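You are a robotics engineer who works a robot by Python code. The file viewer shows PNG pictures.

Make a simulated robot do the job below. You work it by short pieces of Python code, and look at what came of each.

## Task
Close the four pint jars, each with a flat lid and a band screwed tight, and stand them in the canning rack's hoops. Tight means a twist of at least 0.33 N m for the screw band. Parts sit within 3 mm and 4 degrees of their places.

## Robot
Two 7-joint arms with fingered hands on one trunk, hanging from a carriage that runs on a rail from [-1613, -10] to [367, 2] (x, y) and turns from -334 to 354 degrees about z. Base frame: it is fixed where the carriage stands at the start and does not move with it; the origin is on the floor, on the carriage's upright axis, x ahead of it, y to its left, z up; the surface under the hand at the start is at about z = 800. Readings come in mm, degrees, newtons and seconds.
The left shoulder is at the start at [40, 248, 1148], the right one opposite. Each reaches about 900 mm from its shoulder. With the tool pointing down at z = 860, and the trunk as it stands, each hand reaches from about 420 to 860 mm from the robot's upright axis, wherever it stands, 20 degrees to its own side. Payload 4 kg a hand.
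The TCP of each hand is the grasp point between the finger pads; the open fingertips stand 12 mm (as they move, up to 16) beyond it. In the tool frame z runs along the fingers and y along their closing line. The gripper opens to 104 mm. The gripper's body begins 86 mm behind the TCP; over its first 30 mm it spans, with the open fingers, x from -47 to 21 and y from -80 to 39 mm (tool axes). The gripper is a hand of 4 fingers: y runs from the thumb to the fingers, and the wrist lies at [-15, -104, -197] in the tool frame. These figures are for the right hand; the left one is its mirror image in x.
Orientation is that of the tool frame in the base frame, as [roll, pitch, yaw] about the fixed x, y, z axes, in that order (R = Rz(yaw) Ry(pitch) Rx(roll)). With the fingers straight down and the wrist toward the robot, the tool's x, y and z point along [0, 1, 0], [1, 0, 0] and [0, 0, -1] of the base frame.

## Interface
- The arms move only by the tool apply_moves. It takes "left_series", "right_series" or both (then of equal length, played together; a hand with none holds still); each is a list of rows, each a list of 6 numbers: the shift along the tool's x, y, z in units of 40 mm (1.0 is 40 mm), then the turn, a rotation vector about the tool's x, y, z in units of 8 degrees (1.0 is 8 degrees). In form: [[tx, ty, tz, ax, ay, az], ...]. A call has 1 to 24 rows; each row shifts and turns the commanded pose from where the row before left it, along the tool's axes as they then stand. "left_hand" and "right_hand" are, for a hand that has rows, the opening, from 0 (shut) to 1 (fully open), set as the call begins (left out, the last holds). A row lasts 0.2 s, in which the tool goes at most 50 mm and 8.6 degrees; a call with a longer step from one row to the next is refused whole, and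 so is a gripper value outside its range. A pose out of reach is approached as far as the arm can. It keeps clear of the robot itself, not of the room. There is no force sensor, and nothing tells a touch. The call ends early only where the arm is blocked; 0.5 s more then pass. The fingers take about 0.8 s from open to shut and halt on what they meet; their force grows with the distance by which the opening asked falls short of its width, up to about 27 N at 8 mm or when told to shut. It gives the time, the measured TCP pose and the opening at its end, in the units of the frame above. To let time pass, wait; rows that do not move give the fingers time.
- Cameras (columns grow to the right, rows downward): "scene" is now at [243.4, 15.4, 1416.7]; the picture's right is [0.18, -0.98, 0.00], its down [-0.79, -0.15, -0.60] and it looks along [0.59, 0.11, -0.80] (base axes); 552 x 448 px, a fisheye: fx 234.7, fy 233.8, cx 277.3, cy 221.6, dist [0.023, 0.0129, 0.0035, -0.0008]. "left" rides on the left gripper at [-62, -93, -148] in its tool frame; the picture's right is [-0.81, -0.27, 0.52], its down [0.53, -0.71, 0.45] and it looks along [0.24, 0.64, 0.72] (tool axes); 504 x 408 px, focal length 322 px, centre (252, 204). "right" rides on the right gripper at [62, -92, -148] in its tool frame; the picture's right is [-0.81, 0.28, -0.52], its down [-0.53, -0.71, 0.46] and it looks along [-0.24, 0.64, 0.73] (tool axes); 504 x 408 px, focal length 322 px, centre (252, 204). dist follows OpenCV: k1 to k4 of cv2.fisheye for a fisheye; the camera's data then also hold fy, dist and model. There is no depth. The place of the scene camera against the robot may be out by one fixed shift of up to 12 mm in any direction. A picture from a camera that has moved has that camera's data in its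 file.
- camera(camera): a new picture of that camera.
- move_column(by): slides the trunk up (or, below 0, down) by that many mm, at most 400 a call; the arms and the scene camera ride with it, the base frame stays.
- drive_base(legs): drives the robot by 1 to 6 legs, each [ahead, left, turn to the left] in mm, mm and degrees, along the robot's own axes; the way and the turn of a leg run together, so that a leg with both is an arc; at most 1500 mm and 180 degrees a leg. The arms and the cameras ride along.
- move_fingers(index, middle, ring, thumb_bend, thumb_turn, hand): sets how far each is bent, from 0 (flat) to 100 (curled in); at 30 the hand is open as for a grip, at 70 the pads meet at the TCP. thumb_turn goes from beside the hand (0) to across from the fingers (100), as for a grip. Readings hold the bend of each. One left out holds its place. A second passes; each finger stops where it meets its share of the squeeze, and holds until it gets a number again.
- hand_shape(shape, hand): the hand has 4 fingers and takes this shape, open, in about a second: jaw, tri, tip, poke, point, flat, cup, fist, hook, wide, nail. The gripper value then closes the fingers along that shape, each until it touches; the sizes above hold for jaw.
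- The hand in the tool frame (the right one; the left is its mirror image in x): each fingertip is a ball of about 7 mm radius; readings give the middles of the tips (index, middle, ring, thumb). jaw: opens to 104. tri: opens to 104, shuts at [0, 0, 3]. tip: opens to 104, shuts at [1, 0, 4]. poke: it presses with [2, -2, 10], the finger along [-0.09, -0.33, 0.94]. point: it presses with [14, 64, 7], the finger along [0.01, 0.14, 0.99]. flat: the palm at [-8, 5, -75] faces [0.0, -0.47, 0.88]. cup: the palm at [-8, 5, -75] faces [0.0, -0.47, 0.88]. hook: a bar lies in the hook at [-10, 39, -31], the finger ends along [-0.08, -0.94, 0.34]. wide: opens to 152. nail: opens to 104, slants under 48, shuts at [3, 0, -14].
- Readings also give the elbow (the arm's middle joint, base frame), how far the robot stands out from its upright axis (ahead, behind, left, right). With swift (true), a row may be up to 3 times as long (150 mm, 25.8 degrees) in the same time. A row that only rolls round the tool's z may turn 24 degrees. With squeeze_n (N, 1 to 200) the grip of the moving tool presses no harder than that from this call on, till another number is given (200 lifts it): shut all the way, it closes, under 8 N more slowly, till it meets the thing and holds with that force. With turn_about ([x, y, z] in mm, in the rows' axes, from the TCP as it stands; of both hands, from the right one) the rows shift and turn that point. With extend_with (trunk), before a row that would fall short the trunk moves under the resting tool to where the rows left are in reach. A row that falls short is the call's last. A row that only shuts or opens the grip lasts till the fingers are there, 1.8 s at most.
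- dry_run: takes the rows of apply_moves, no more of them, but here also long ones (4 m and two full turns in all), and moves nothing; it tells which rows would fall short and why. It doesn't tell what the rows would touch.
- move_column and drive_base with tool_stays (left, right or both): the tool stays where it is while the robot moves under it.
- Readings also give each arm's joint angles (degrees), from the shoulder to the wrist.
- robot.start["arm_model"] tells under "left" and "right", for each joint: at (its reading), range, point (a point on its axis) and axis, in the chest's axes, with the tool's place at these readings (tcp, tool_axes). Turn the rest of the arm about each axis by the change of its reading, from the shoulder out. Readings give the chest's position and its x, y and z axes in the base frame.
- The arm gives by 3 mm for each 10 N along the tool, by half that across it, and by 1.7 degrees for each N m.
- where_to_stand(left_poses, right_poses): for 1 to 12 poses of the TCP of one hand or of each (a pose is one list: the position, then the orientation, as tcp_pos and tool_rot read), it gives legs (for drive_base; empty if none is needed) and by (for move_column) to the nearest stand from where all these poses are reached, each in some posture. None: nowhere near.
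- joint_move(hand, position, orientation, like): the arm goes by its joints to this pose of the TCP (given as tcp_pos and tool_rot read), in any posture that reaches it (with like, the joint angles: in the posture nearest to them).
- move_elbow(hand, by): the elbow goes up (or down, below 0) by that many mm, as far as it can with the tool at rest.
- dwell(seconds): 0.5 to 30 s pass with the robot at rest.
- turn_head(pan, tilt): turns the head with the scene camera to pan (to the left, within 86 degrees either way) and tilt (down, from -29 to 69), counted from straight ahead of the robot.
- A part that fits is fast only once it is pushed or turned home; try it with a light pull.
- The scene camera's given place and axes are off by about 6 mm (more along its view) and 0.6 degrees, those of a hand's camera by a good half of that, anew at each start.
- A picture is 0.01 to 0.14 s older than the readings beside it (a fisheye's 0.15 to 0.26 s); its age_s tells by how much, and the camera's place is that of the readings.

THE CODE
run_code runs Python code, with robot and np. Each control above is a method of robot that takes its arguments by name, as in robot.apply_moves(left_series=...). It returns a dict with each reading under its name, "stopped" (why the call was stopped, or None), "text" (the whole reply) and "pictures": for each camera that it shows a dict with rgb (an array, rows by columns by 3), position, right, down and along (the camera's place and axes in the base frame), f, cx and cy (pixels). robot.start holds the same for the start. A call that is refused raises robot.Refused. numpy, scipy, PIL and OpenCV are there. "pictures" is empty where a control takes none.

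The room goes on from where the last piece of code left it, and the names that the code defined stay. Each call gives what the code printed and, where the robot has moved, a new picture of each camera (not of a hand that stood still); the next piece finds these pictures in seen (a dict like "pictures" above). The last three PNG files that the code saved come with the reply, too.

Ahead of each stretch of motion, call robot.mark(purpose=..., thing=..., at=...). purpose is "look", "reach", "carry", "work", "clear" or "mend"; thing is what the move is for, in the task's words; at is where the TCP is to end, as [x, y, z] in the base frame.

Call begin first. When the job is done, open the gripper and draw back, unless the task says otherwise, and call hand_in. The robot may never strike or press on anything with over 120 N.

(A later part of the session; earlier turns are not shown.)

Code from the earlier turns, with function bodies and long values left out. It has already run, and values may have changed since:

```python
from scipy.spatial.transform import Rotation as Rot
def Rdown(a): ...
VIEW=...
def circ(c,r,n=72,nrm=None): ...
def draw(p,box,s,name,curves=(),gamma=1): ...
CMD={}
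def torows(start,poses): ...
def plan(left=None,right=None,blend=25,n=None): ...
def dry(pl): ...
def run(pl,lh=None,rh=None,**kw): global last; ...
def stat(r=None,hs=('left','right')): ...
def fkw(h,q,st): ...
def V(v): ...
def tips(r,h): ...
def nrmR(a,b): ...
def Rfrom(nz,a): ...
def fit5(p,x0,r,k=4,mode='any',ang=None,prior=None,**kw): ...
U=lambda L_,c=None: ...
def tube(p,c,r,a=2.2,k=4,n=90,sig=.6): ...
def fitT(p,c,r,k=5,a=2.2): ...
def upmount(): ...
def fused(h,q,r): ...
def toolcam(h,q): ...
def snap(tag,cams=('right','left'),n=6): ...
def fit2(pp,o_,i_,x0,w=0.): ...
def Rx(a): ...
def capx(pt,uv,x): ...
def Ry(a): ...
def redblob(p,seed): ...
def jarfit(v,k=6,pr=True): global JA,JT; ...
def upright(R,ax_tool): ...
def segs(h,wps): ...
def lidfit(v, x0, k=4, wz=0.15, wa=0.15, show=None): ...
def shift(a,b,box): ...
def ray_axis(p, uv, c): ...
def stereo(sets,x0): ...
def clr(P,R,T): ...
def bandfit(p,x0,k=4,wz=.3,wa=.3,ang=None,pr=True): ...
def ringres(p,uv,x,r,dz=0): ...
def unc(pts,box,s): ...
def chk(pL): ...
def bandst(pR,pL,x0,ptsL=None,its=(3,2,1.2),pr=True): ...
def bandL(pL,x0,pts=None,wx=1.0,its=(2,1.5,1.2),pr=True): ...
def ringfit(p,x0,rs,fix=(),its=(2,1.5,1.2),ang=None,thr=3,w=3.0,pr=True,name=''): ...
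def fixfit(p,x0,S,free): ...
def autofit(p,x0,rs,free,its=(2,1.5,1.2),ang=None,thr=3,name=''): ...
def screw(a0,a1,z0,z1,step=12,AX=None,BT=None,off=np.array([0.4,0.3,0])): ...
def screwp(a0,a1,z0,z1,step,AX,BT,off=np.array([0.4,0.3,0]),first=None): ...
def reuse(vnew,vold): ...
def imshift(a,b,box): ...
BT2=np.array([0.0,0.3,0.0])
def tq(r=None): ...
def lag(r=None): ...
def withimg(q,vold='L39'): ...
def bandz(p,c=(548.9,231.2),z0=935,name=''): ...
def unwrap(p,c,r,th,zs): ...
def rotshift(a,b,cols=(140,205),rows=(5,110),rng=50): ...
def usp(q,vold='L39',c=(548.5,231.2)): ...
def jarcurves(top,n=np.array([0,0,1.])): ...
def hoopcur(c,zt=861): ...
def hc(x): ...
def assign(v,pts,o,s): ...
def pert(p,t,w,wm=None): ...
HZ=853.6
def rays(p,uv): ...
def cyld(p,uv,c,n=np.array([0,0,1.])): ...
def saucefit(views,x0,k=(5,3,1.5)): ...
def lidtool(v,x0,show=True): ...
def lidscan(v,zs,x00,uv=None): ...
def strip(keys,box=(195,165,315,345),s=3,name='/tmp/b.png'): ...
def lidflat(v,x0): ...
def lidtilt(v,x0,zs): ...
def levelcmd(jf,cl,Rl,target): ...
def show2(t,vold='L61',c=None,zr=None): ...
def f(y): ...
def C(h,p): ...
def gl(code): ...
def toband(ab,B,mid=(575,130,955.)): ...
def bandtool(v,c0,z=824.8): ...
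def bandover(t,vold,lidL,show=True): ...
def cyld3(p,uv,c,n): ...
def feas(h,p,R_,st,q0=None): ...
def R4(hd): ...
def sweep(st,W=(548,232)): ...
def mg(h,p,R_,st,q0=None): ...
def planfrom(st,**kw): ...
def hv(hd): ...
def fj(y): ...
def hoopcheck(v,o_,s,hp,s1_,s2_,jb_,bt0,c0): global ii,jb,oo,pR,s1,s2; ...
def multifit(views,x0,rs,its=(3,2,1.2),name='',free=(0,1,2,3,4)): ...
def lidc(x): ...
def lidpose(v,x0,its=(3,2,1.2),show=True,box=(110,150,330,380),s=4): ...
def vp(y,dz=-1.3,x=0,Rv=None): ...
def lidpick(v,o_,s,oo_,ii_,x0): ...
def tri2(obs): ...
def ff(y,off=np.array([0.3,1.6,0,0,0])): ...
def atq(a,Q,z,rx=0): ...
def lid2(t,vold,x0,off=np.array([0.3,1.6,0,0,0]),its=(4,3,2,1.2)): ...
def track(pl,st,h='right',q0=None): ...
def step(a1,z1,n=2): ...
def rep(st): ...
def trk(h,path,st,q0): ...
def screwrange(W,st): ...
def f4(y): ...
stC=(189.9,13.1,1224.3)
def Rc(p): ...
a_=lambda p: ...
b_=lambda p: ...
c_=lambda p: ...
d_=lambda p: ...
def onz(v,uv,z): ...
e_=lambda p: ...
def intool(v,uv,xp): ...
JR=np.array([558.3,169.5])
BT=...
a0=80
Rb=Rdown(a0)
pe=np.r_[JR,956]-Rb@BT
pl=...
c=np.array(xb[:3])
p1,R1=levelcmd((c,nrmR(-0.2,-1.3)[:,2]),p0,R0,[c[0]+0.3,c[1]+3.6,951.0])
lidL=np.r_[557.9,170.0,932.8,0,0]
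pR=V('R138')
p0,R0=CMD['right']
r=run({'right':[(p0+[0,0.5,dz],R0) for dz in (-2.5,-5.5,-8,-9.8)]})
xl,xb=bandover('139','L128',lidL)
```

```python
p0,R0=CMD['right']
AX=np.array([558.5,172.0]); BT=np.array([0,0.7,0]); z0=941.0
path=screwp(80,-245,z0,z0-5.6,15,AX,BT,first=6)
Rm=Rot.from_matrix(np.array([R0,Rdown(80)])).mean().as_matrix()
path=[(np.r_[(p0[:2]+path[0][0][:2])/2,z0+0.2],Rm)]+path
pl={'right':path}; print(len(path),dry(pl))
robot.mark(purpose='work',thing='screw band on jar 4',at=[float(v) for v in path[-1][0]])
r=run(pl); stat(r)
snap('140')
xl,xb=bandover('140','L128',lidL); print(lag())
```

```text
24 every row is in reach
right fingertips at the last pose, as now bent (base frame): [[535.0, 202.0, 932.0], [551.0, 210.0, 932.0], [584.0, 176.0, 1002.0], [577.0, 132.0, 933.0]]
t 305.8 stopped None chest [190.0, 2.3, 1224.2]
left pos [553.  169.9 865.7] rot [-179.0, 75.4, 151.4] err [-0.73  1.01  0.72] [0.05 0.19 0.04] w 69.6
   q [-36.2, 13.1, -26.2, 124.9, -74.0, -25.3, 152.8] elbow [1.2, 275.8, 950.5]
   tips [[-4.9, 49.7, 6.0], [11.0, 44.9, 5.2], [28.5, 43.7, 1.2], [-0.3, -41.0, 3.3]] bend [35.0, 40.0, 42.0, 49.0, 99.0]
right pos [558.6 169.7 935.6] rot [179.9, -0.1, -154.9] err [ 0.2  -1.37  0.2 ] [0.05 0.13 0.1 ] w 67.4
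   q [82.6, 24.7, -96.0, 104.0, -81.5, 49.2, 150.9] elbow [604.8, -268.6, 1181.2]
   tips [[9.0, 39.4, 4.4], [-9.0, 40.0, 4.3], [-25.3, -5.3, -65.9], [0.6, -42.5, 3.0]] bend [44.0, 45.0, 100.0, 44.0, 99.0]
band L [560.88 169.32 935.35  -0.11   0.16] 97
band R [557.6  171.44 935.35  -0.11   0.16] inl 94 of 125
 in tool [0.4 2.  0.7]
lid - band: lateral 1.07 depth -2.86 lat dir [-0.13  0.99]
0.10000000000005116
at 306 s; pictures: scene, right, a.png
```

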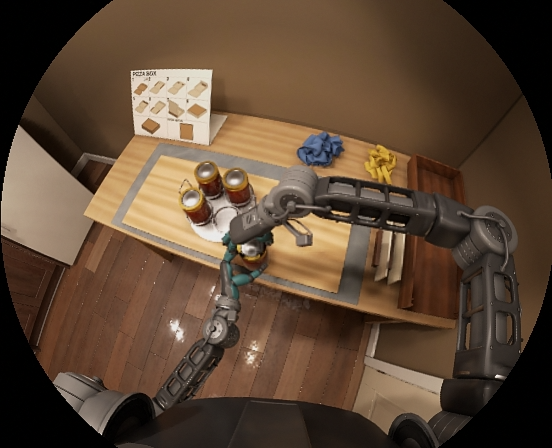

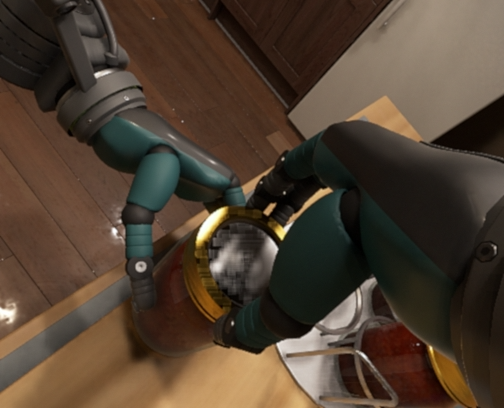

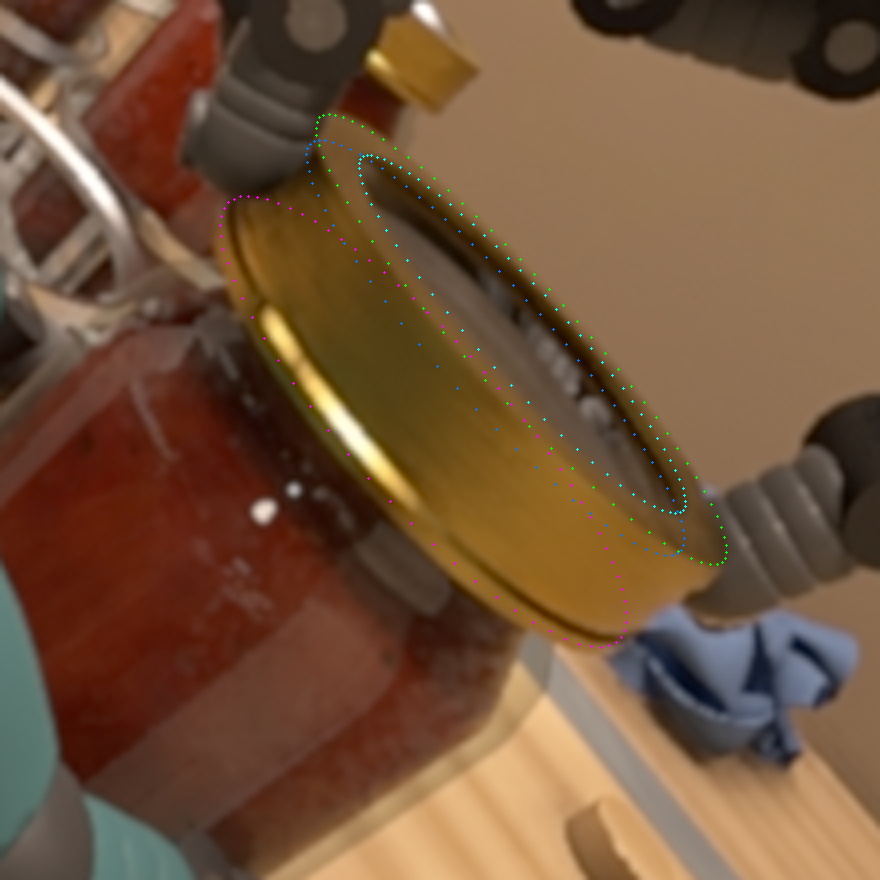

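```python
AX2=np.array([558.8,172.6])
path=screwp(-245,80,935.0,932.6,22,AX2,BT2,first=-2)
p0,R0=CMD['right']
path[0]=((p0+path[0][0])/2,path[0][1])
robot.mark(purpose='work',thing='screw band on jar 4',at=[float(v) for v in path[-1][0]])
pl={'right':path}; print(dry(pl))
r=run(pl,rh=0.92); stat(r,['right'])
snap('141')
xl,xb=bandover('141','L128',lidL)
print(robot.dry_run(right_series=torows(CMD['right'],screwp(80,-100,932,929.5,14,AX,BT2)))['text'])
```

```text
every row is in reach
right fingertips at the last pose, as now bent (base frame): [[558.0, 212.0, 929.0], [576.0, 209.0, 929.0], [583.0, 162.0, 999.0], [552.0, 130.0, 930.0]]
t 309.5 stopped None chest [190.9, 1.5, 1226.9]
right pos [558.8 170.8 931.2] rot [179.9, 0.3, 170.1] err [ 0.45 -1.2  -1.4 ] [ 0.05 -0.31  0.1 ] w 93.9
   q [101.6, 21.3, -116.5, 115.8, -116.9, 34.0, -136.7] elbow [609.5, -252.9, 1275.6]
   tips [[9.2, 54.6, 3.0], [-9.3, 56.3, 4.0], [-25.4, -6.8, -55.2], [0.3, -55.9, 2.3]] bend [33.0, 33.0, 95.0, 35.0, 98.0]
band L [546.62 167.47 935.63  -0.1    2.8 ] 54
band R [558.27 170.5  935.63  -0.1    2.8 ] inl 90 of 128
 in tool [-0.1 -0.1 -4. ]
lid - band: lateral 0.99 depth 11.52 lat dir [-0.13  0.99]
every row is in reach
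right fingertips at the last pose, as now bent (base frame): [[559.0, 115.0, 926.0], [541.0, 118.0, 926.0], [536.0, 183.0, 984.0], [569.0, 226.0, 927.0]]
at 309 s; pictures: scene, right, a.png
```

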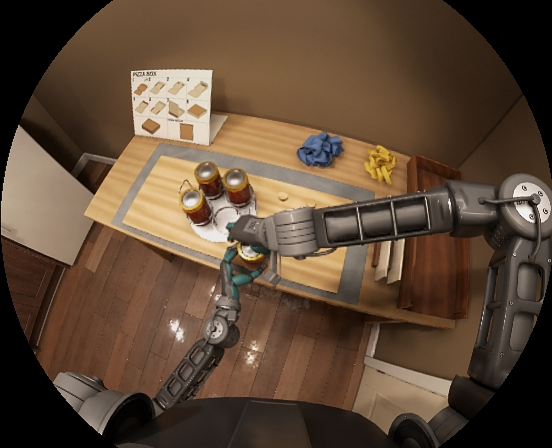

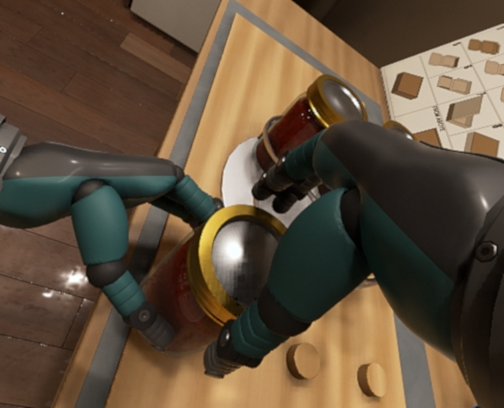

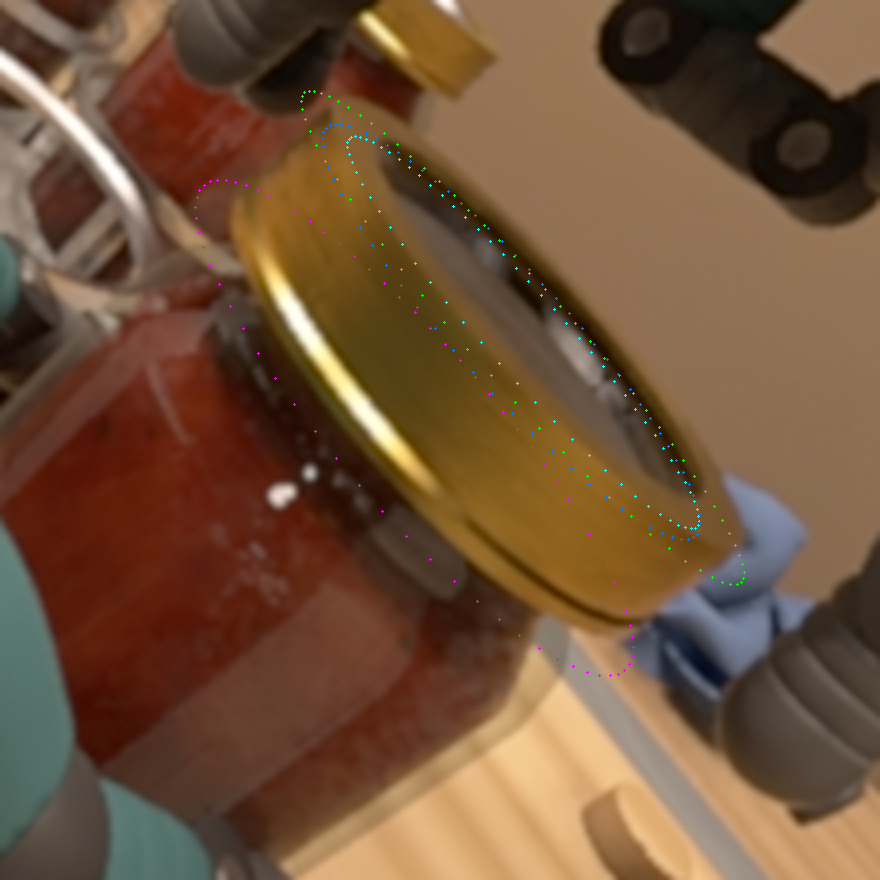

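```python
p0,R0=CMD['right']
robot.mark(purpose='work',thing='screw band on jar 4',at=[float(v) for v in p0])
r=run({'right':[(p0+[0,0.2,0.7],R0)]*8},rh=0,squeeze_n=200); stat(r)
```

```text
t 312.2 stopped None chest [190.9, 1.3, 1226.9]
left pos [552.9 170.  865.9] rot [-179.3, 75.4, 151.2] err [-0.83  1.11  0.92] [0.12 0.16 0.13] w 69.6
   q [-36.3, 12.7, -26.0, 124.6, -74.8, -25.1, 153.5] elbow [-1.7, 267.7, 953.0]
   tips [[-5.4, 48.5, 5.9], [11.6, 45.9, 4.8], [28.5, 43.7, 1.2], [-0.3, -41.0, 3.3]] bend [36.0, 40.0, 42.0, 49.0, 100.0]
right pos [559.7 170.6 934. ] rot [180.0, 0.1, 169.7] err [ 1.35 -1.6   0.7 ] [-0.02 -0.1  -0.3 ] w 64.8
   q [101.7, 21.2, -116.4, 115.7, -116.4, 34.1, -136.7] elbow [609.4, -249.7, 1273.4]
   tips [[9.4, 39.0, 4.1], [-8.4, 38.4, 4.0], [-25.2, -4.4, -65.7], [0.2, -42.8, 3.1]] bend [46.0, 46.0, 100.0, 45.0, 99.0]
at 312 s; pictures: scene, right
```

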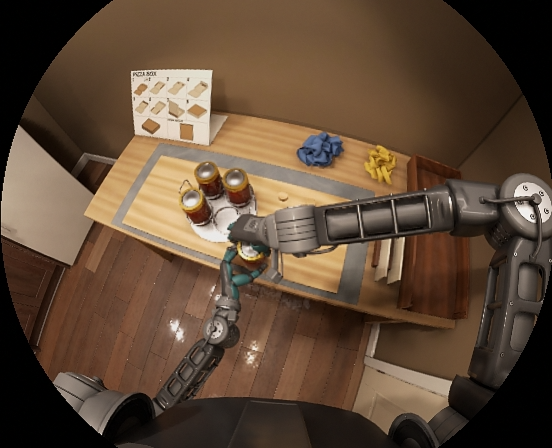

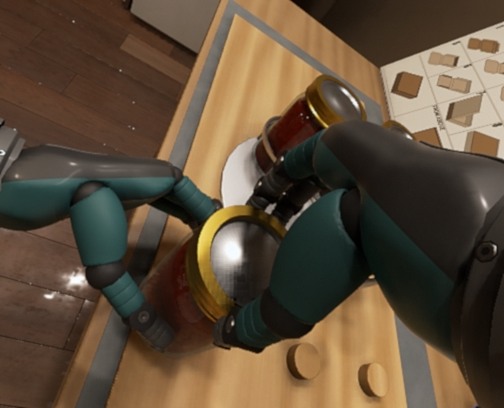

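```python
p0,R0=CMD['right']
A=np.linspace(80,-58,11)[1:]
path=[(np.r_[p0[:2]+Rdown(80)[:2]@BT2+np.array([-0.8,-1.6])*f_-Rdown(a)[:2]@BT2,p0[2]-0.4-2.4*f_],Rdown(a)) for a,f_ in zip(A,np.linspace(0,1,11)[1:])]
robot.mark(purpose='work',thing='screw band on jar 4',at=[float(v) for v in path[-1][0]])
r=run({'right':path}); stat(r); print('lag',lag())
a=-58
for i in range(3):
    if lag()>0.8: break
    a-=8; p0,R0=CMD['right']
    r=run({'right':[(p0+[0,0,-0.13],Rdown(a))]}); print(a,'lag',round(lag(),2)); stat(r)
snap('142')
strip(['L141','L142'],box=(230,90,450,310),s=4,name='/tmp/a.png')
```

```text
t 314.7 stopped None chest [190.4, 1.8, 1225.8]
left pos [552.4 170.5 865.9] rot [-179.7, 75.4, 150.8] err [-1.33  1.61  0.92] [0.2  0.11 0.12] w 68.3
   q [-36.4, 12.8, -25.9, 124.5, -75.0, -25.0, 153.6] elbow [-5.8, 272.5, 953.0]
   tips [[-4.9, 48.0, 6.3], [11.5, 46.4, 5.5], [27.9, 46.0, -0.2], [-0.2, -40.0, 2.6]] bend [36.0, 40.0, 41.0, 49.0, 100.0]
right pos [559.  170.6 931.2] rot [179.8, 0.0, 32.0] err [ 1.56 -0.55  0.7 ] [-0.17 -0.11  0.  ] w 64.9
   q [85.2, -8.5, -101.0, 86.8, -102.8, 115.7, -14.0] elbow [573.5, -84.5, 1192.6]
   tips [[8.5, 39.9, 3.1], [-9.8, 39.2, 3.9], [-25.0, -4.3, -65.7], [-0.7, -41.6, 4.3]] bend [45.0, 46.0, 100.0, 46.0, 100.0]
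lag 2.842170943040401e-14
-66 lag 0.2
t 315.5 stopped None chest [190.4, 1.4, 1222.6]
left pos [554.1 169.4 866.2] rot [-178.8, 75.4, 151.2] err [0.37 0.51 1.22] [ 0.01  0.22 -0.35] w 68.6
   q [-36.3, 13.4, -26.1, 125.5, -72.9, -25.3, 151.9] elbow [-5.4, 274.4, 947.0]
   tips [[-4.9, 48.0, 6.3], [11.5, 46.4, 5.5], [28.6, 45.5, 1.3], [1.1, -40.2, 3.1]] bend [36.0, 40.0, 41.0, 49.0, 100.0]
right pos [559.3 170.2 931.1] rot [179.7, -0.1, 24.2] err [ 1.86 -0.95  0.73] [-0.23 -0.21  0.2 ] w 64.8
   q [86.9, -9.6, -101.7, 83.7, -96.9, 115.5, -8.0] elbow [572.1, -79.6, 1198.8]
   tips [[9.1, 38.7, 4.2], [-8.2, 39.0, 4.1], [-25.0, -4.3, -65.7], [-3.3, -42.1, 3.4]] bend [45.0, 45.0, 100.0, 46.0, 100.0]
-74 lag 0.8
t 316.1 stopped None chest [190.6, 1.8, 1226.6]
left pos [554.  169.2 866.2] rot [-178.9, 75.5, 150.6] err [0.27 0.31 1.22] [-0.02  0.12 -0.86] w 69.7
   q [-36.3, 13.7, -25.8, 125.0, -73.1, -24.5, 152.6] elbow [-0.8, 275.9, 952.2]
   tips [[-4.9, 48.0, 6.3], [11.5, 46.4, 5.5], [28.6, 45.5, 1.3], [1.1, -40.2, 3.1]] bend [36.0, 40.0, 41.0, 49.0, 100.0]
right pos [559.5 170.2 931. ] rot [179.6, -0.1, 16.8] err [ 2.06 -0.95  0.76] [-0.36 -0.21  0.8 ] w 64.2
   q [87.0, -10.7, -102.4, 80.3, -92.7, 115.2, -2.6] elbow [573.9, -73.0, 1199.2]
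   tips [[10.3, 38.5, 4.0], [-7.1, 40.3, 3.9], [-25.0, -4.3, -65.7], [-5.8, -42.0, 2.7]] bend [46.0, 45.0, 100.0, 46.0, 100.0]
at 316 s; pictures: scene, right, a.png
```

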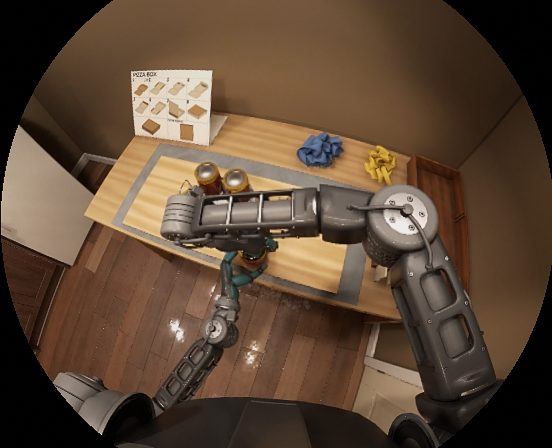

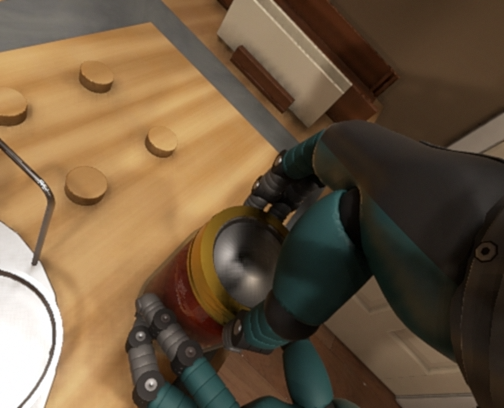

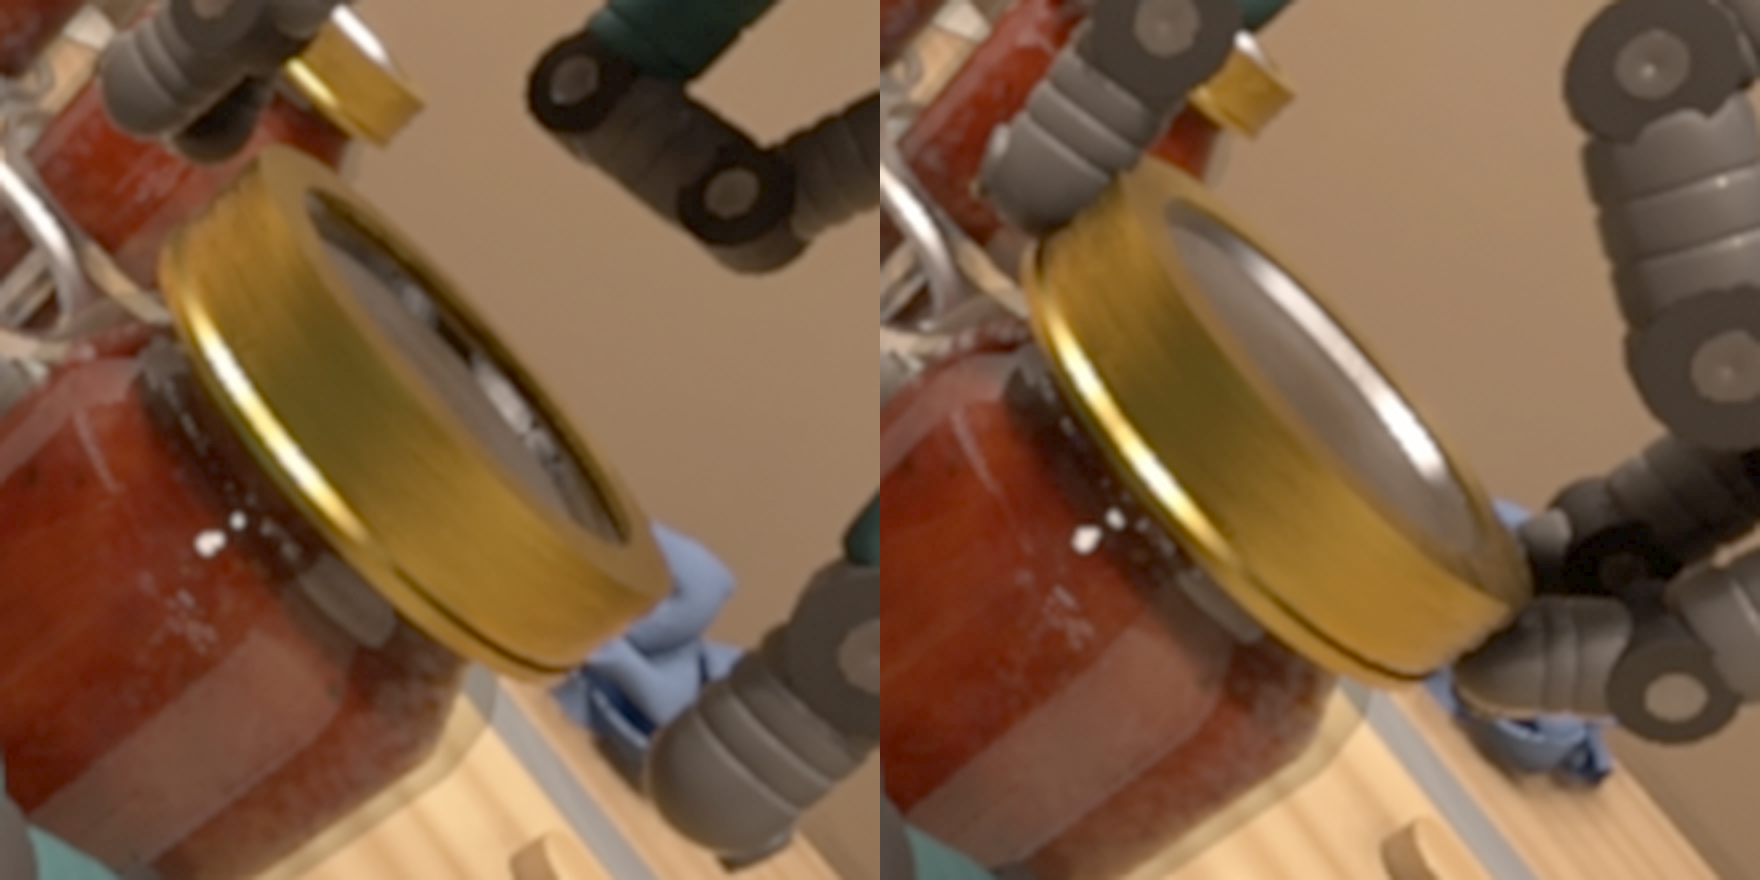

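```python
a-=5; p0,R0=CMD['right']
r=run({'right':[(p0,Rdown(a))]}); print(a,'lag',round(lag(),2)); stat(r)
snap('143')
NR=np.array([636.5,285.2]); p0,R0=CMD['right']
for a_ in (0,15,30,45):
    pl=plan(right=[(p0+[0,2,50],Rdown(-68)),(np.array([590,235,1008.]),Rdown((-68+a_)/2)),(np.r_[NR,1006],Rdown(a_)),(np.r_[NR,935],Rdown(a_))])
    print(a_); track(pl,stC); print(dry(pl))
```

```text
-79 lag 1.4
t 316.9 stopped None chest [190.3, 1.8, 1226.7]
left pos [553.8 169.6 866.4] rot [-178.5, 75.4, 150.4] err [0.07 0.71 1.42] [-0.06  0.25 -1.44] w 70.1
   q [-36.2, 14.1, -25.8, 125.1, -72.5, -24.2, 152.4] elbow [-2.5, 280.5, 951.1]
   tips [[-6.4, 48.7, 6.8], [10.7, 46.6, 5.3], [28.6, 45.5, 1.3], [1.1, -40.2, 3.1]] bend [36.0, 39.0, 41.0, 49.0, 100.0]
right pos [558.7 168.  929.7] rot [179.6, -0.1, 12.4] err [ 1.26 -3.15 -0.54] [-0.37 -0.18  1.4 ] w 62.6
   q [86.3, -10.8, -101.8, 78.7, -91.1, 115.8, 0.8] elbow [568.7, -72.3, 1199.0]
   tips [[9.4, 39.8, 3.9], [-9.1, 39.5, 4.0], [-25.0, -4.3, -65.7], [-4.3, -42.5, 2.9]] bend [46.0, 45.0, 100.0, 47.0, 100.0]
0
  q [  86.  -11. -100.   77. -128.   89.  -75.] err 0.2 0.1 elbow [ 569.  -75. 1195.] min y -78 margin 7
every row is in reach
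right fingertips at the last pose, as now bent (base frame): [[677.0, 294.0, 931.0], [677.0, 275.0, 931.0], [634.0, 259.0, 1000.0], [596.0, 280.0, 932.0]]
15
  q [  90.   -6. -105.   83. -126.   77.  -83.] err 0.2 0.1 elbow [ 581.  -96. 1219.] min y -102 margin 8
every row is in reach
right fingertips at the last pose, as now bent (base frame): [[673.0, 304.0, 931.0], [678.0, 285.0, 931.0], [641.0, 259.0, 1000.0], [599.0, 269.0, 932.0]]
30
  q [  93.   -3. -107.   87. -125.   65.  -94.] err 0.1 0.1 elbow [ 589. -116. 1233.] min y -124 margin 8
every row is in reach
right fingertips at the last pose, as now bent (base frame): [[667.0, 312.0, 931.0], [676.0, 295.0, 931.0], [647.0, 260.0, 1001.0], [604.0, 259.0, 933.0]]
45
  q [  93.    1. -107.   88. -123.   55. -110.] err 0.2 0.1 elbow [ 597. -137. 1231.] min y -145 margin 8
every row is in reach
right fingertips at the last pose, as now bent (base frame): [[659.0, 318.0, 931.0], [672.0, 305.0, 931.0], [653.0, 263.0, 1000.0], [611.0, 251.0, 932.0]]
at 317 s; pictures: scene, right
```

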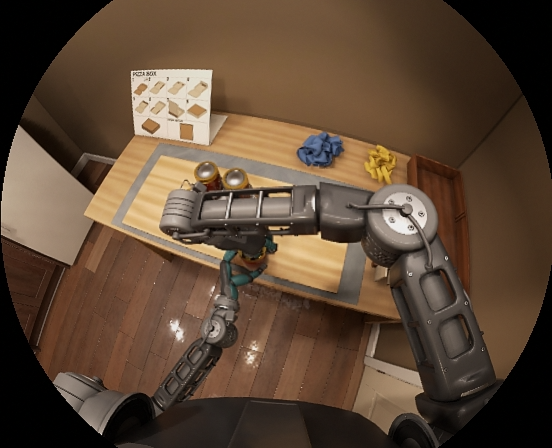

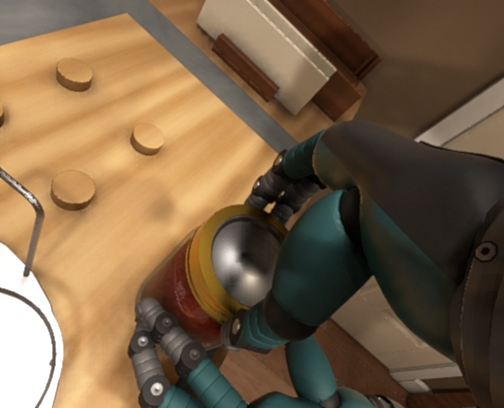

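```python
p0,R0=CMD['right']; cl,Rl=CMD['left']
a_=35
pa=p0+[0,0,1]
rr=[(pa,Rdown(-73)),(pa,Rdown(-72)),(pa,Rdown(-72)),(pa+[0,0,6],Rdown(-71.5))]
rest=planfrom({'right':rr[-1]},right=[(p0+[4,2,55],Rdown(-58)),(np.array([584,222,1008.]),Rdown(-22)),(np.array([612,272,1008.]),Rdown(10)),(np.r_[NR,1006],Rdown(a_-5)),(np.r_[NR,987],Rdown(a_))])['right']
rr+=rest
d=-np.array([np.cos(np.radians(-30)),np.sin(np.radians(-30)),0])
ll=[(cl,Rl),(cl,Rl),(cl+d*5,Rl),(cl+d*20,Rl),(cl+d*42,Rl),(cl+d*60,Rl),(cl+d*68,Rl)]
ll+=[ll[-1]]*(len(rr)-len(ll))
pl={'left':ll,'right':rr}; tx=dry(pl); print(len(rr),tx)
assert tx.startswith('every row')
robot.mark(purpose='carry',thing='jar 4 to the canning rack',at=[636.5,285.2,987.])
r=run(pl,lh=0.9); stat(r)
snap('144')
pR=V('R144'); pL=V('L144'); P,R=VIEW['R144'][1]['tool']
xb=autofit(pR,np.r_[P+R@np.array([0.5,0.5,-2]),0,0],[(35.9,0),(28.8,0)],(0,1),name='band top',its=(4,3,2,1.2)); print(R.T@(xb[:3]-P))
draw(pR,(110,225,230,375),7,'/tmp/a.png',[],gamma=0.8)
draw(pL,(170,0,400,230),4,'/tmp/b.png',[circ(np.r_[NR,HZ+2],44),circ(xb[:3],35.9),circ(xb[:3]-[0,0,115],38.2),circ(xb[:3]-[0,0,40],38.2)],gamma=0.7)
```

```text
19 every row is in reach
left fingertips at the last pose, as now bent (base frame): [[525.0, 242.0, 869.0], [520.0, 243.0, 853.0], [512.0, 245.0, 837.0], [478.0, 167.0, 863.0]]
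right fingertips at the last pose, as now bent (base frame): [[664.0, 315.0, 983.0], [675.0, 299.0, 983.0], [649.0, 261.0, 1052.0], [606.0, 257.0, 984.0]]
t 321.2 stopped None chest [190.9, 1.8, 1224.4]
left pos [494.8 202.5 865.4] rot [-178.8, 75.3, 151.8] err [-0.04 -0.39  0.42] [0.05 0.31 0.25] w 94.4
   q [-47.8, 19.3, -20.5, 130.3, -87.0, -23.2, 169.8] elbow [-54.4, 301.7, 995.5]
   tips [[-5.5, 54.4, 4.4], [11.3, 54.4, 4.5], [27.2, 54.3, 0.8], [-0.1, -54.2, 2.8]] bend [33.0, 34.0, 34.0, 35.0, 98.0]
right pos [637.1 283.6 986.5] rot [179.9, 0.1, 125.0] err [ 0.6 -1.6 -0.5] [-0.02 -0.14  0.  ] w 62.7
   q [90.0, 1.6, -95.9, 89.6, -125.7, 71.2, -106.1] elbow [596.1, -136.6, 1220.3]
   tips [[9.6, 38.8, 2.6], [-9.3, 37.8, 4.4], [-25.0, -4.3, -65.7], [-1.1, -41.5, 3.3]] bend [46.0, 46.0, 100.0, 47.0, 100.0]
band top [636.7  285.15 988.89   0.     0.  ] inl 86 of 117
[ 1.64  0.65 -2.  ]
at 321 s; pictures: scene, right, left, a.png, b.png
```

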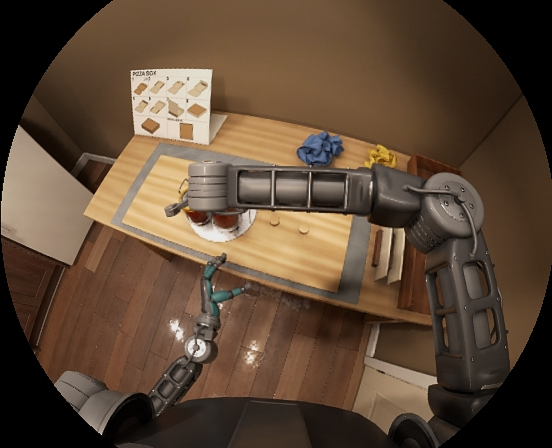

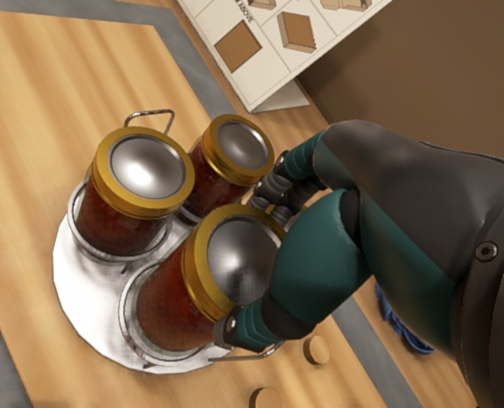

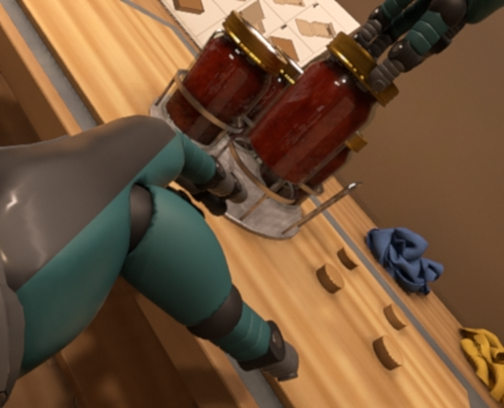

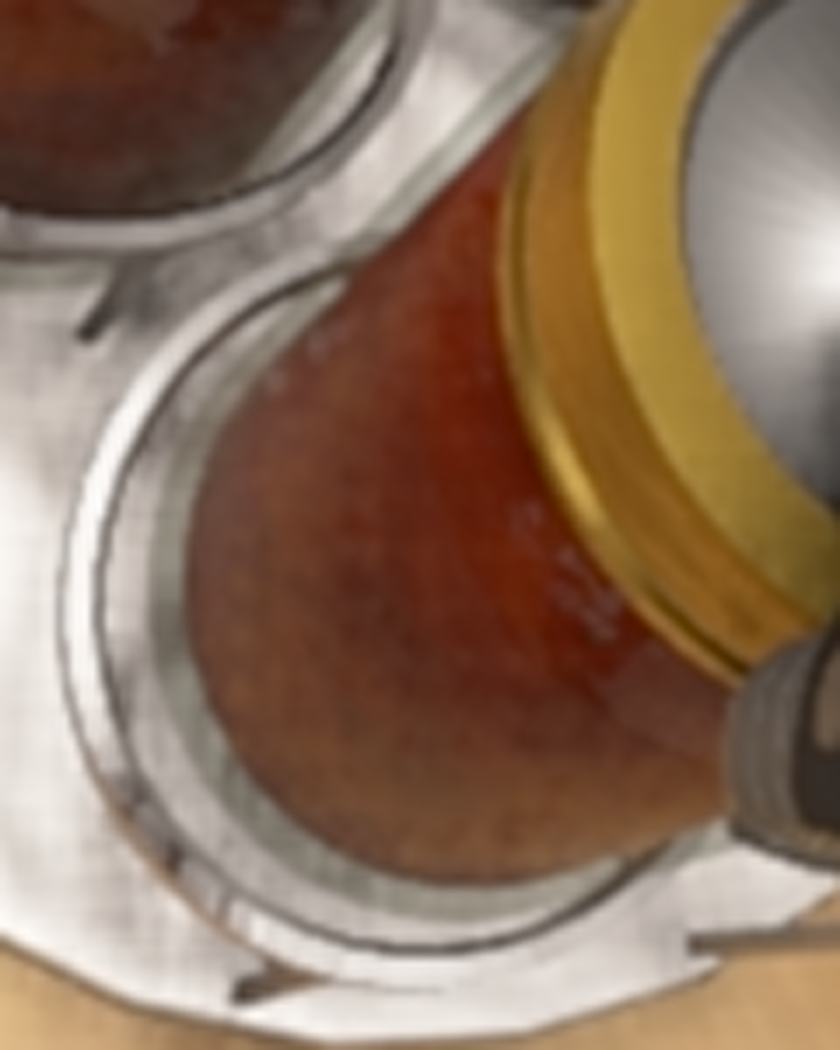

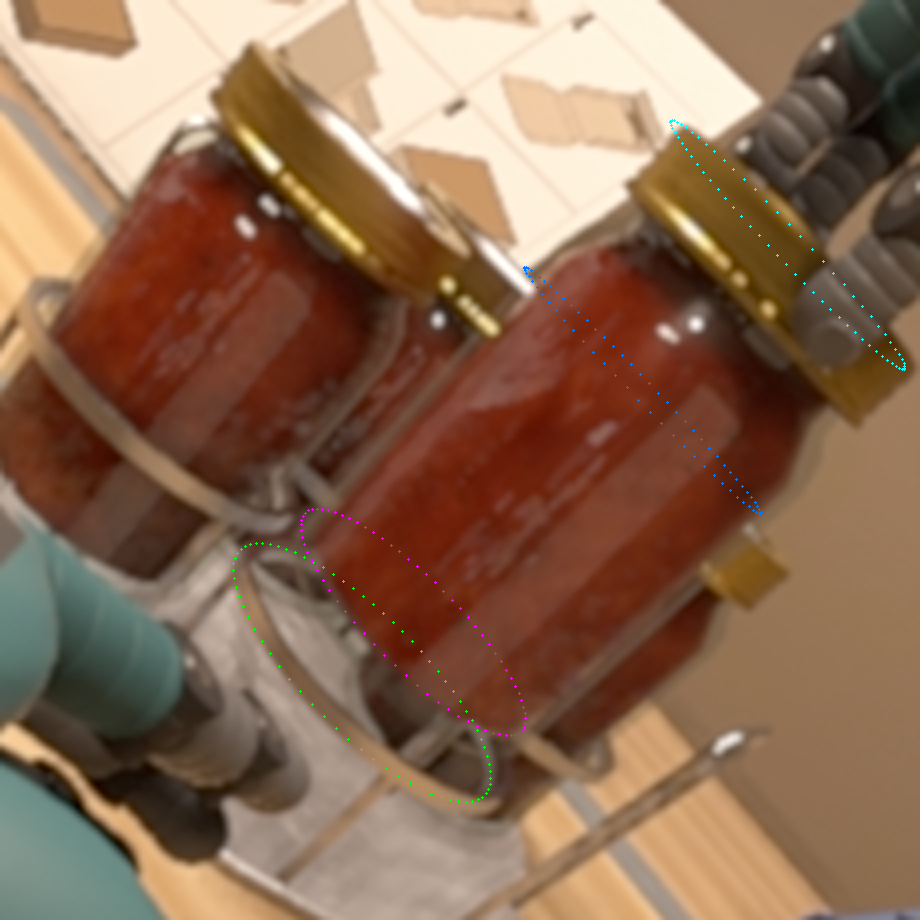

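```python
y,xh=hoopcheck('R144',(110,225),7,[(300,268),(225,310),(160,375),(110,460),(82,560),(82,660),(108,760),(165,850),(240,920),(330,960),(420,970),(510,958),(590,920)],
  [(510,70),(460,125),(400,195),(290,305),(225,375)],[(710,842),(600,895)],[(172,470),(150,560),(153,660),(185,760),(245,840),(330,895),(430,918),(520,915)],(1.6,0.6,-2),NR)
```

```text
hoop [636.8 286.1] [-0.2 -0.2 -0.   0.1  0.1  0.1 -0.1  0.1 -0.3 -0.3  0.  -0.1  0.2]
band top [636.7  285.15 988.88   0.     0.  ] inl 87 of 118
[ 1.64  0.65 -2.  ]
[636.1 285.1 989.5  -0.1   1. ] [ 0.3  0.1 -0.3  0.1 -0.1 -1.3  0.2  0.2  0.3  0.1 -0.3 -0.3  0.1  0.5 -0.1] foot [633.93 284.8  867.5 ] foot-hoop [-2.86 -1.29] top-hoop [-0.67 -1.01]
at 321 s; pictures: none, as the robot has not moved
```

```python
p0,R0=CMD['right']
c=np.array(y[:3]); n=nrmR(-0.1,0.6)[:,2]
p1,R1=levelcmd((c,n),p0,R0,[637.0,286.0,c[2]])
pe=p1.copy(); pe[2]=936.0
robot.mark(purpose='carry',thing='jar 4 into the canning rack hoop',at=[float(v) for v in pe])
zs=[985.5,980,972,962,952,944,939,936.0]
r=run({'right':[(np.r_[p1[:2],z_],R1) for z_ in zs]}); stat(r,['right'])
snap('145')
pR=V('R145'); pL=reuse('L145','L144'); P,R=VIEW['R145'][1]['tool']
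xb=autofit(pR,np.r_[P+R@np.array([1.6,0.6,-2]),0,0],[(35.9,0),(28.8,0)],(0,1),name='band top',its=(3,2,1.2)); print(R.T@(xb[:3]-P))
draw(pR,(110,200,260,390),5,'/tmp/a.png',[circ(np.r_[xh[:2],HZ+2],44)],gamma=0.8)
draw(pL,(200,50,380,230),5,'/tmp/b.png',[circ(np.r_[NR,HZ+2],44),circ(xb[:3],35.9)],gamma=0.7)
```

```text
t 323.3 stopped None chest [191.0, 1.8, 1224.4]
right pos [638.  284.  936.3] rot [179.5, 0.4, 125.0] err [ 0.59 -2.12  0.3 ] [-0.14 -0.04  0.  ] w 62.7
   q [86.2, 0.6, -100.0, 87.8, -130.6, 67.6, -103.4] elbow [593.5, -131.9, 1197.3]
   tips [[9.6, 38.8, 2.6], [-9.3, 37.8, 4.4], [-25.0, -4.3, -65.7], [0.1, -42.7, 3.4]] bend [46.0, 46.0, 100.0, 47.0, 99.0]
band top [637.68 286.37 938.26   0.     0.  ] inl 93 of 118
[ 1.84  0.58 -2.  ]
at 323 s; pictures: scene, right, a.png, b.png
```

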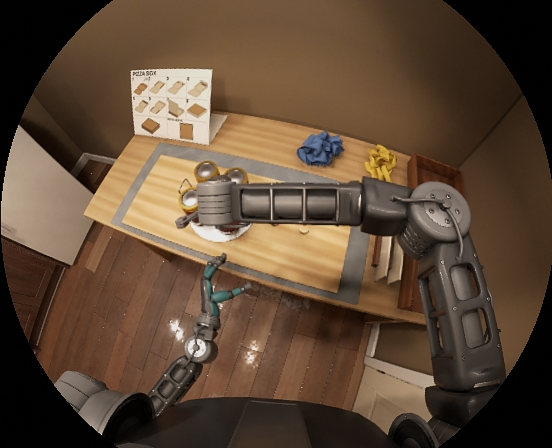

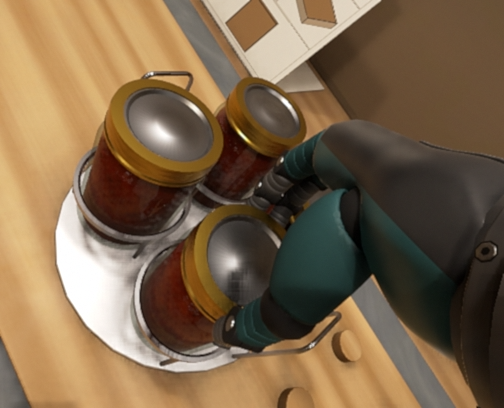

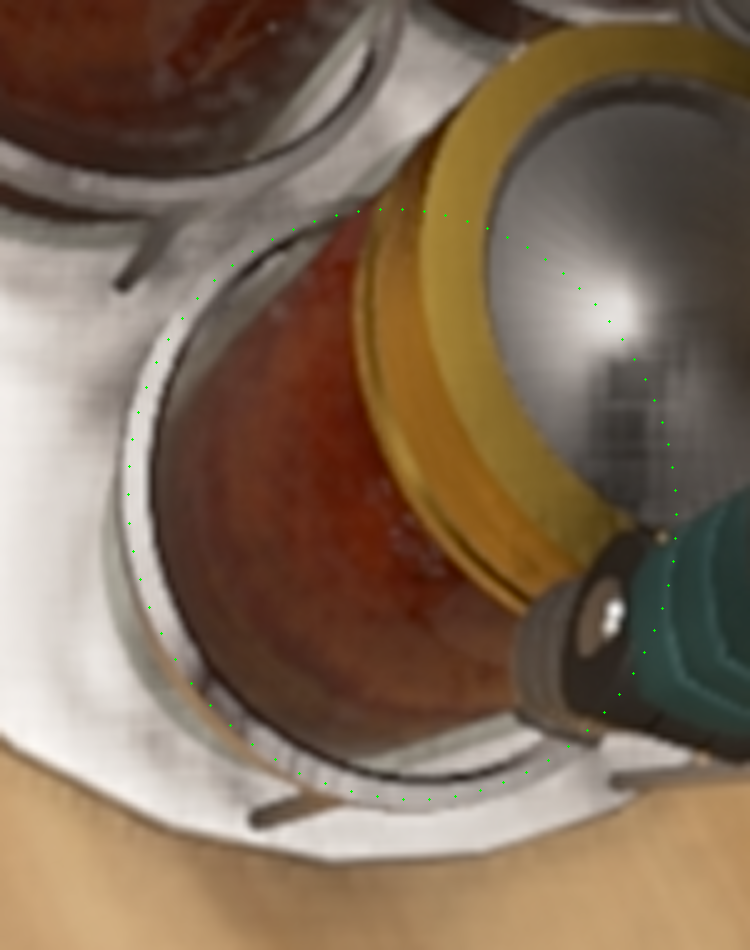

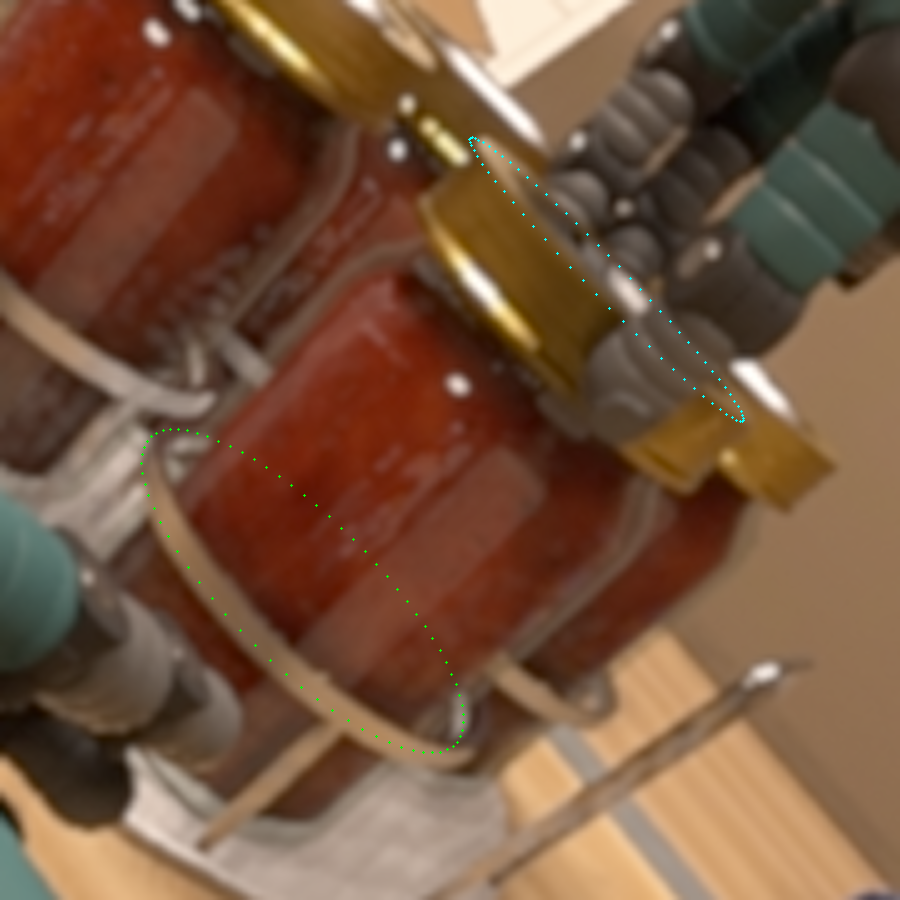

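```python
y,xh2=hoopcheck('R145',(110,200),5,[(330,215),(260,245),(200,295),(160,360),(138,440),(138,530),(160,620),(205,700),(270,760),(350,792),(430,797),(510,780)],
  [(310,245),(260,295),(200,365)],[(510,735),(450,757),(400,772)],[(103,520),(108,590),(135,660),(180,720),(230,760)],(1.8,0.6,-2),NR)
draw(pR,(120,230,240,380),7,'/tmp/a.png',[circ(np.r_[xh2[:2],HZ+2],44),circ(np.r_[xh2[:2],818.5],37.8),circ(np.r_[xh2[:2],850],38.2)],gamma=0.8)
draw(V('R113'),(120,230,240,380),7,'/tmp/b.png',[circ(np.r_[736.2,284.2,HZ+2],44),circ(np.r_[736.2,284.2,818.5],37.8),circ(np.r_[736.2,284.2,850],38.2)],gamma=0.8)
```

```text
hoop [636.9 286.1] [-0.3 -0.1 -0.1  0.4  1.   1.4  0.8 -0.2 -0.8 -0.3  0.2 -0. ]
band top [637.68 286.37 938.26   0.     0.  ] inl 93 of 118
[ 1.83  0.58 -2.  ]
[637.8 286.4 937.9  -0.5   0.4] [-0.6 -0.2 -0.8 -0.1  0.1 -0.2 -1.8 -0.9  0.   0.4 -0.1] foot [636.98 285.43 815.91] foot-hoop [ 0.09 -0.65] top-hoop [0.92 0.36]
at 323 s; pictures: a.png, b.png
```

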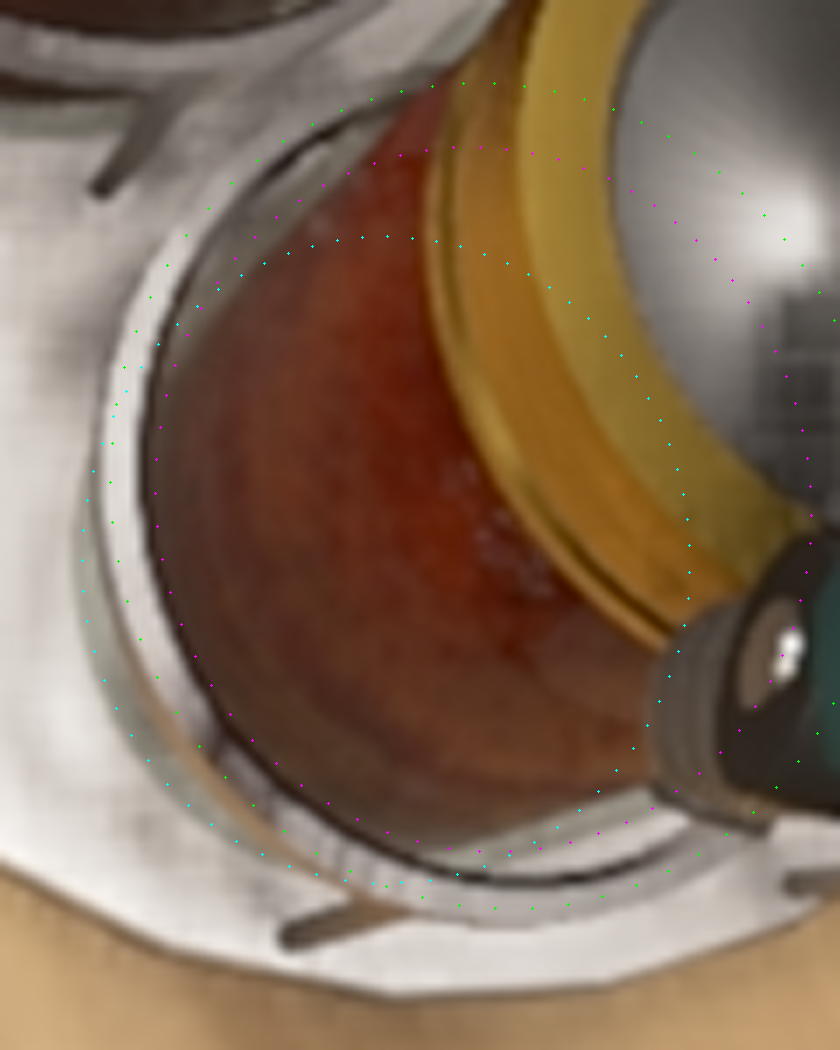

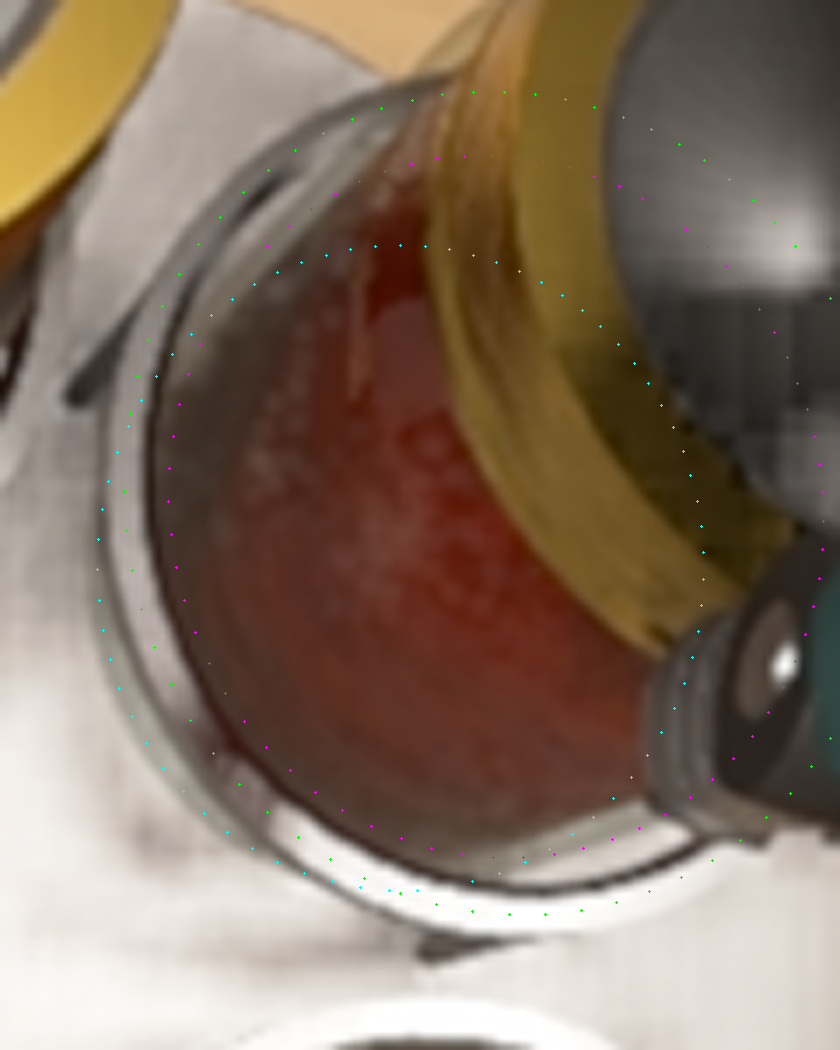

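```python
p0,R0=CMD['right']
pe=np.array([600,215,1030.])
robot.mark(purpose='clear',thing='jar 4',at=[float(v) for v in pe])
r=run({'right':[(p0+[0,0,-0.8],R0)]})
rr=[(p0+[0,0,-0.5],R0),(p0,R0),(p0+[0,0,0.5],R0),(p0+[0,0,1],R0),(p0+[0,0,7],R0),(p0+[0,0,20],R0)]
rr+=planfrom({'right':rr[-1]},right=[(p0+[0,0,58],R0),(pe,Rdown(35))],n=4)['right']
pl={'right':rr}; print(dry(pl))
r=run(pl,rh=0.84); stat(r)
snap('146')
pR=V('R146')
for nm,c in [('FL',(734.1,383.3)),('NL',(636.5,383.2)),('FR',(735.5,284.8)),('NR',(636.9,286.1))]:
    try:
        x=autofit(pR,np.r_[c,938.5,0,0],[(35.9,0),(28.8,0)],(0,1),its=(4,3,2,1.2),name=nm)
    except Exception as e: print(nm,e)
draw(pR,(0,30,330,360),3,'/tmp/a.png',[],gamma=0.8)
draw(V('L146'),(130,0,400,260),4,'/tmp/b.png',[],gamma=0.8)
```

```text
every row is in reach
right fingertips at the last pose, as now bent (base frame): [[628.0, 243.0, 1026.0], [638.0, 228.0, 1026.0], [613.0, 191.0, 1095.0], [567.0, 190.0, 1027.0]]
t 326.8 stopped None chest [190.8, 1.9, 1227.1]
left pos [495.1 202.9 865.5] rot [-179.2, 75.3, 151.4] err [0.26 0.01 0.52] [0.14 0.26 0.23] w 94.4
   q [-47.6, 19.4, -20.6, 129.8, -87.8, -23.2, 170.8] elbow [-49.8, 301.8, 997.1]
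   tips [[-5.5, 54.4, 4.4], [11.3, 54.4, 4.5], [27.2, 54.3, 0.8], [-0.1, -54.2, 2.8]] bend [33.0, 34.0, 34.0, 35.0, 98.0]
right pos [ 601.5  212.7 1031.1] rot [179.7, 0.1, 125.0] err [ 1.5 -2.3  1.1] [ 0.09 -0.3   0.  ] w 88.2
   q [93.5, 13.0, -92.9, 109.4, -124.1, 78.2, -100.7] elbow [610.6, -200.9, 1247.1]
   tips [[9.4, 52.1, 4.0], [-8.8, 51.5, 4.7], [-25.0, -7.5, -55.2], [0.9, -50.8, 2.5]] bend [36.0, 36.0, 95.0, 36.0, 98.0]
FL [734.76 384.97 938.5    0.     0.  ] inl 181 of 219
NL [635.87 384.68 938.5    0.     0.  ] inl 173 of 204
FR [733.99 287.57 938.5    0.     0.  ] inl 132 of 178
NR [636.95 287.48 938.5    0.     0.  ] inl 159 of 200
at 327 s; pictures: scene, right, a.png, b.png
```

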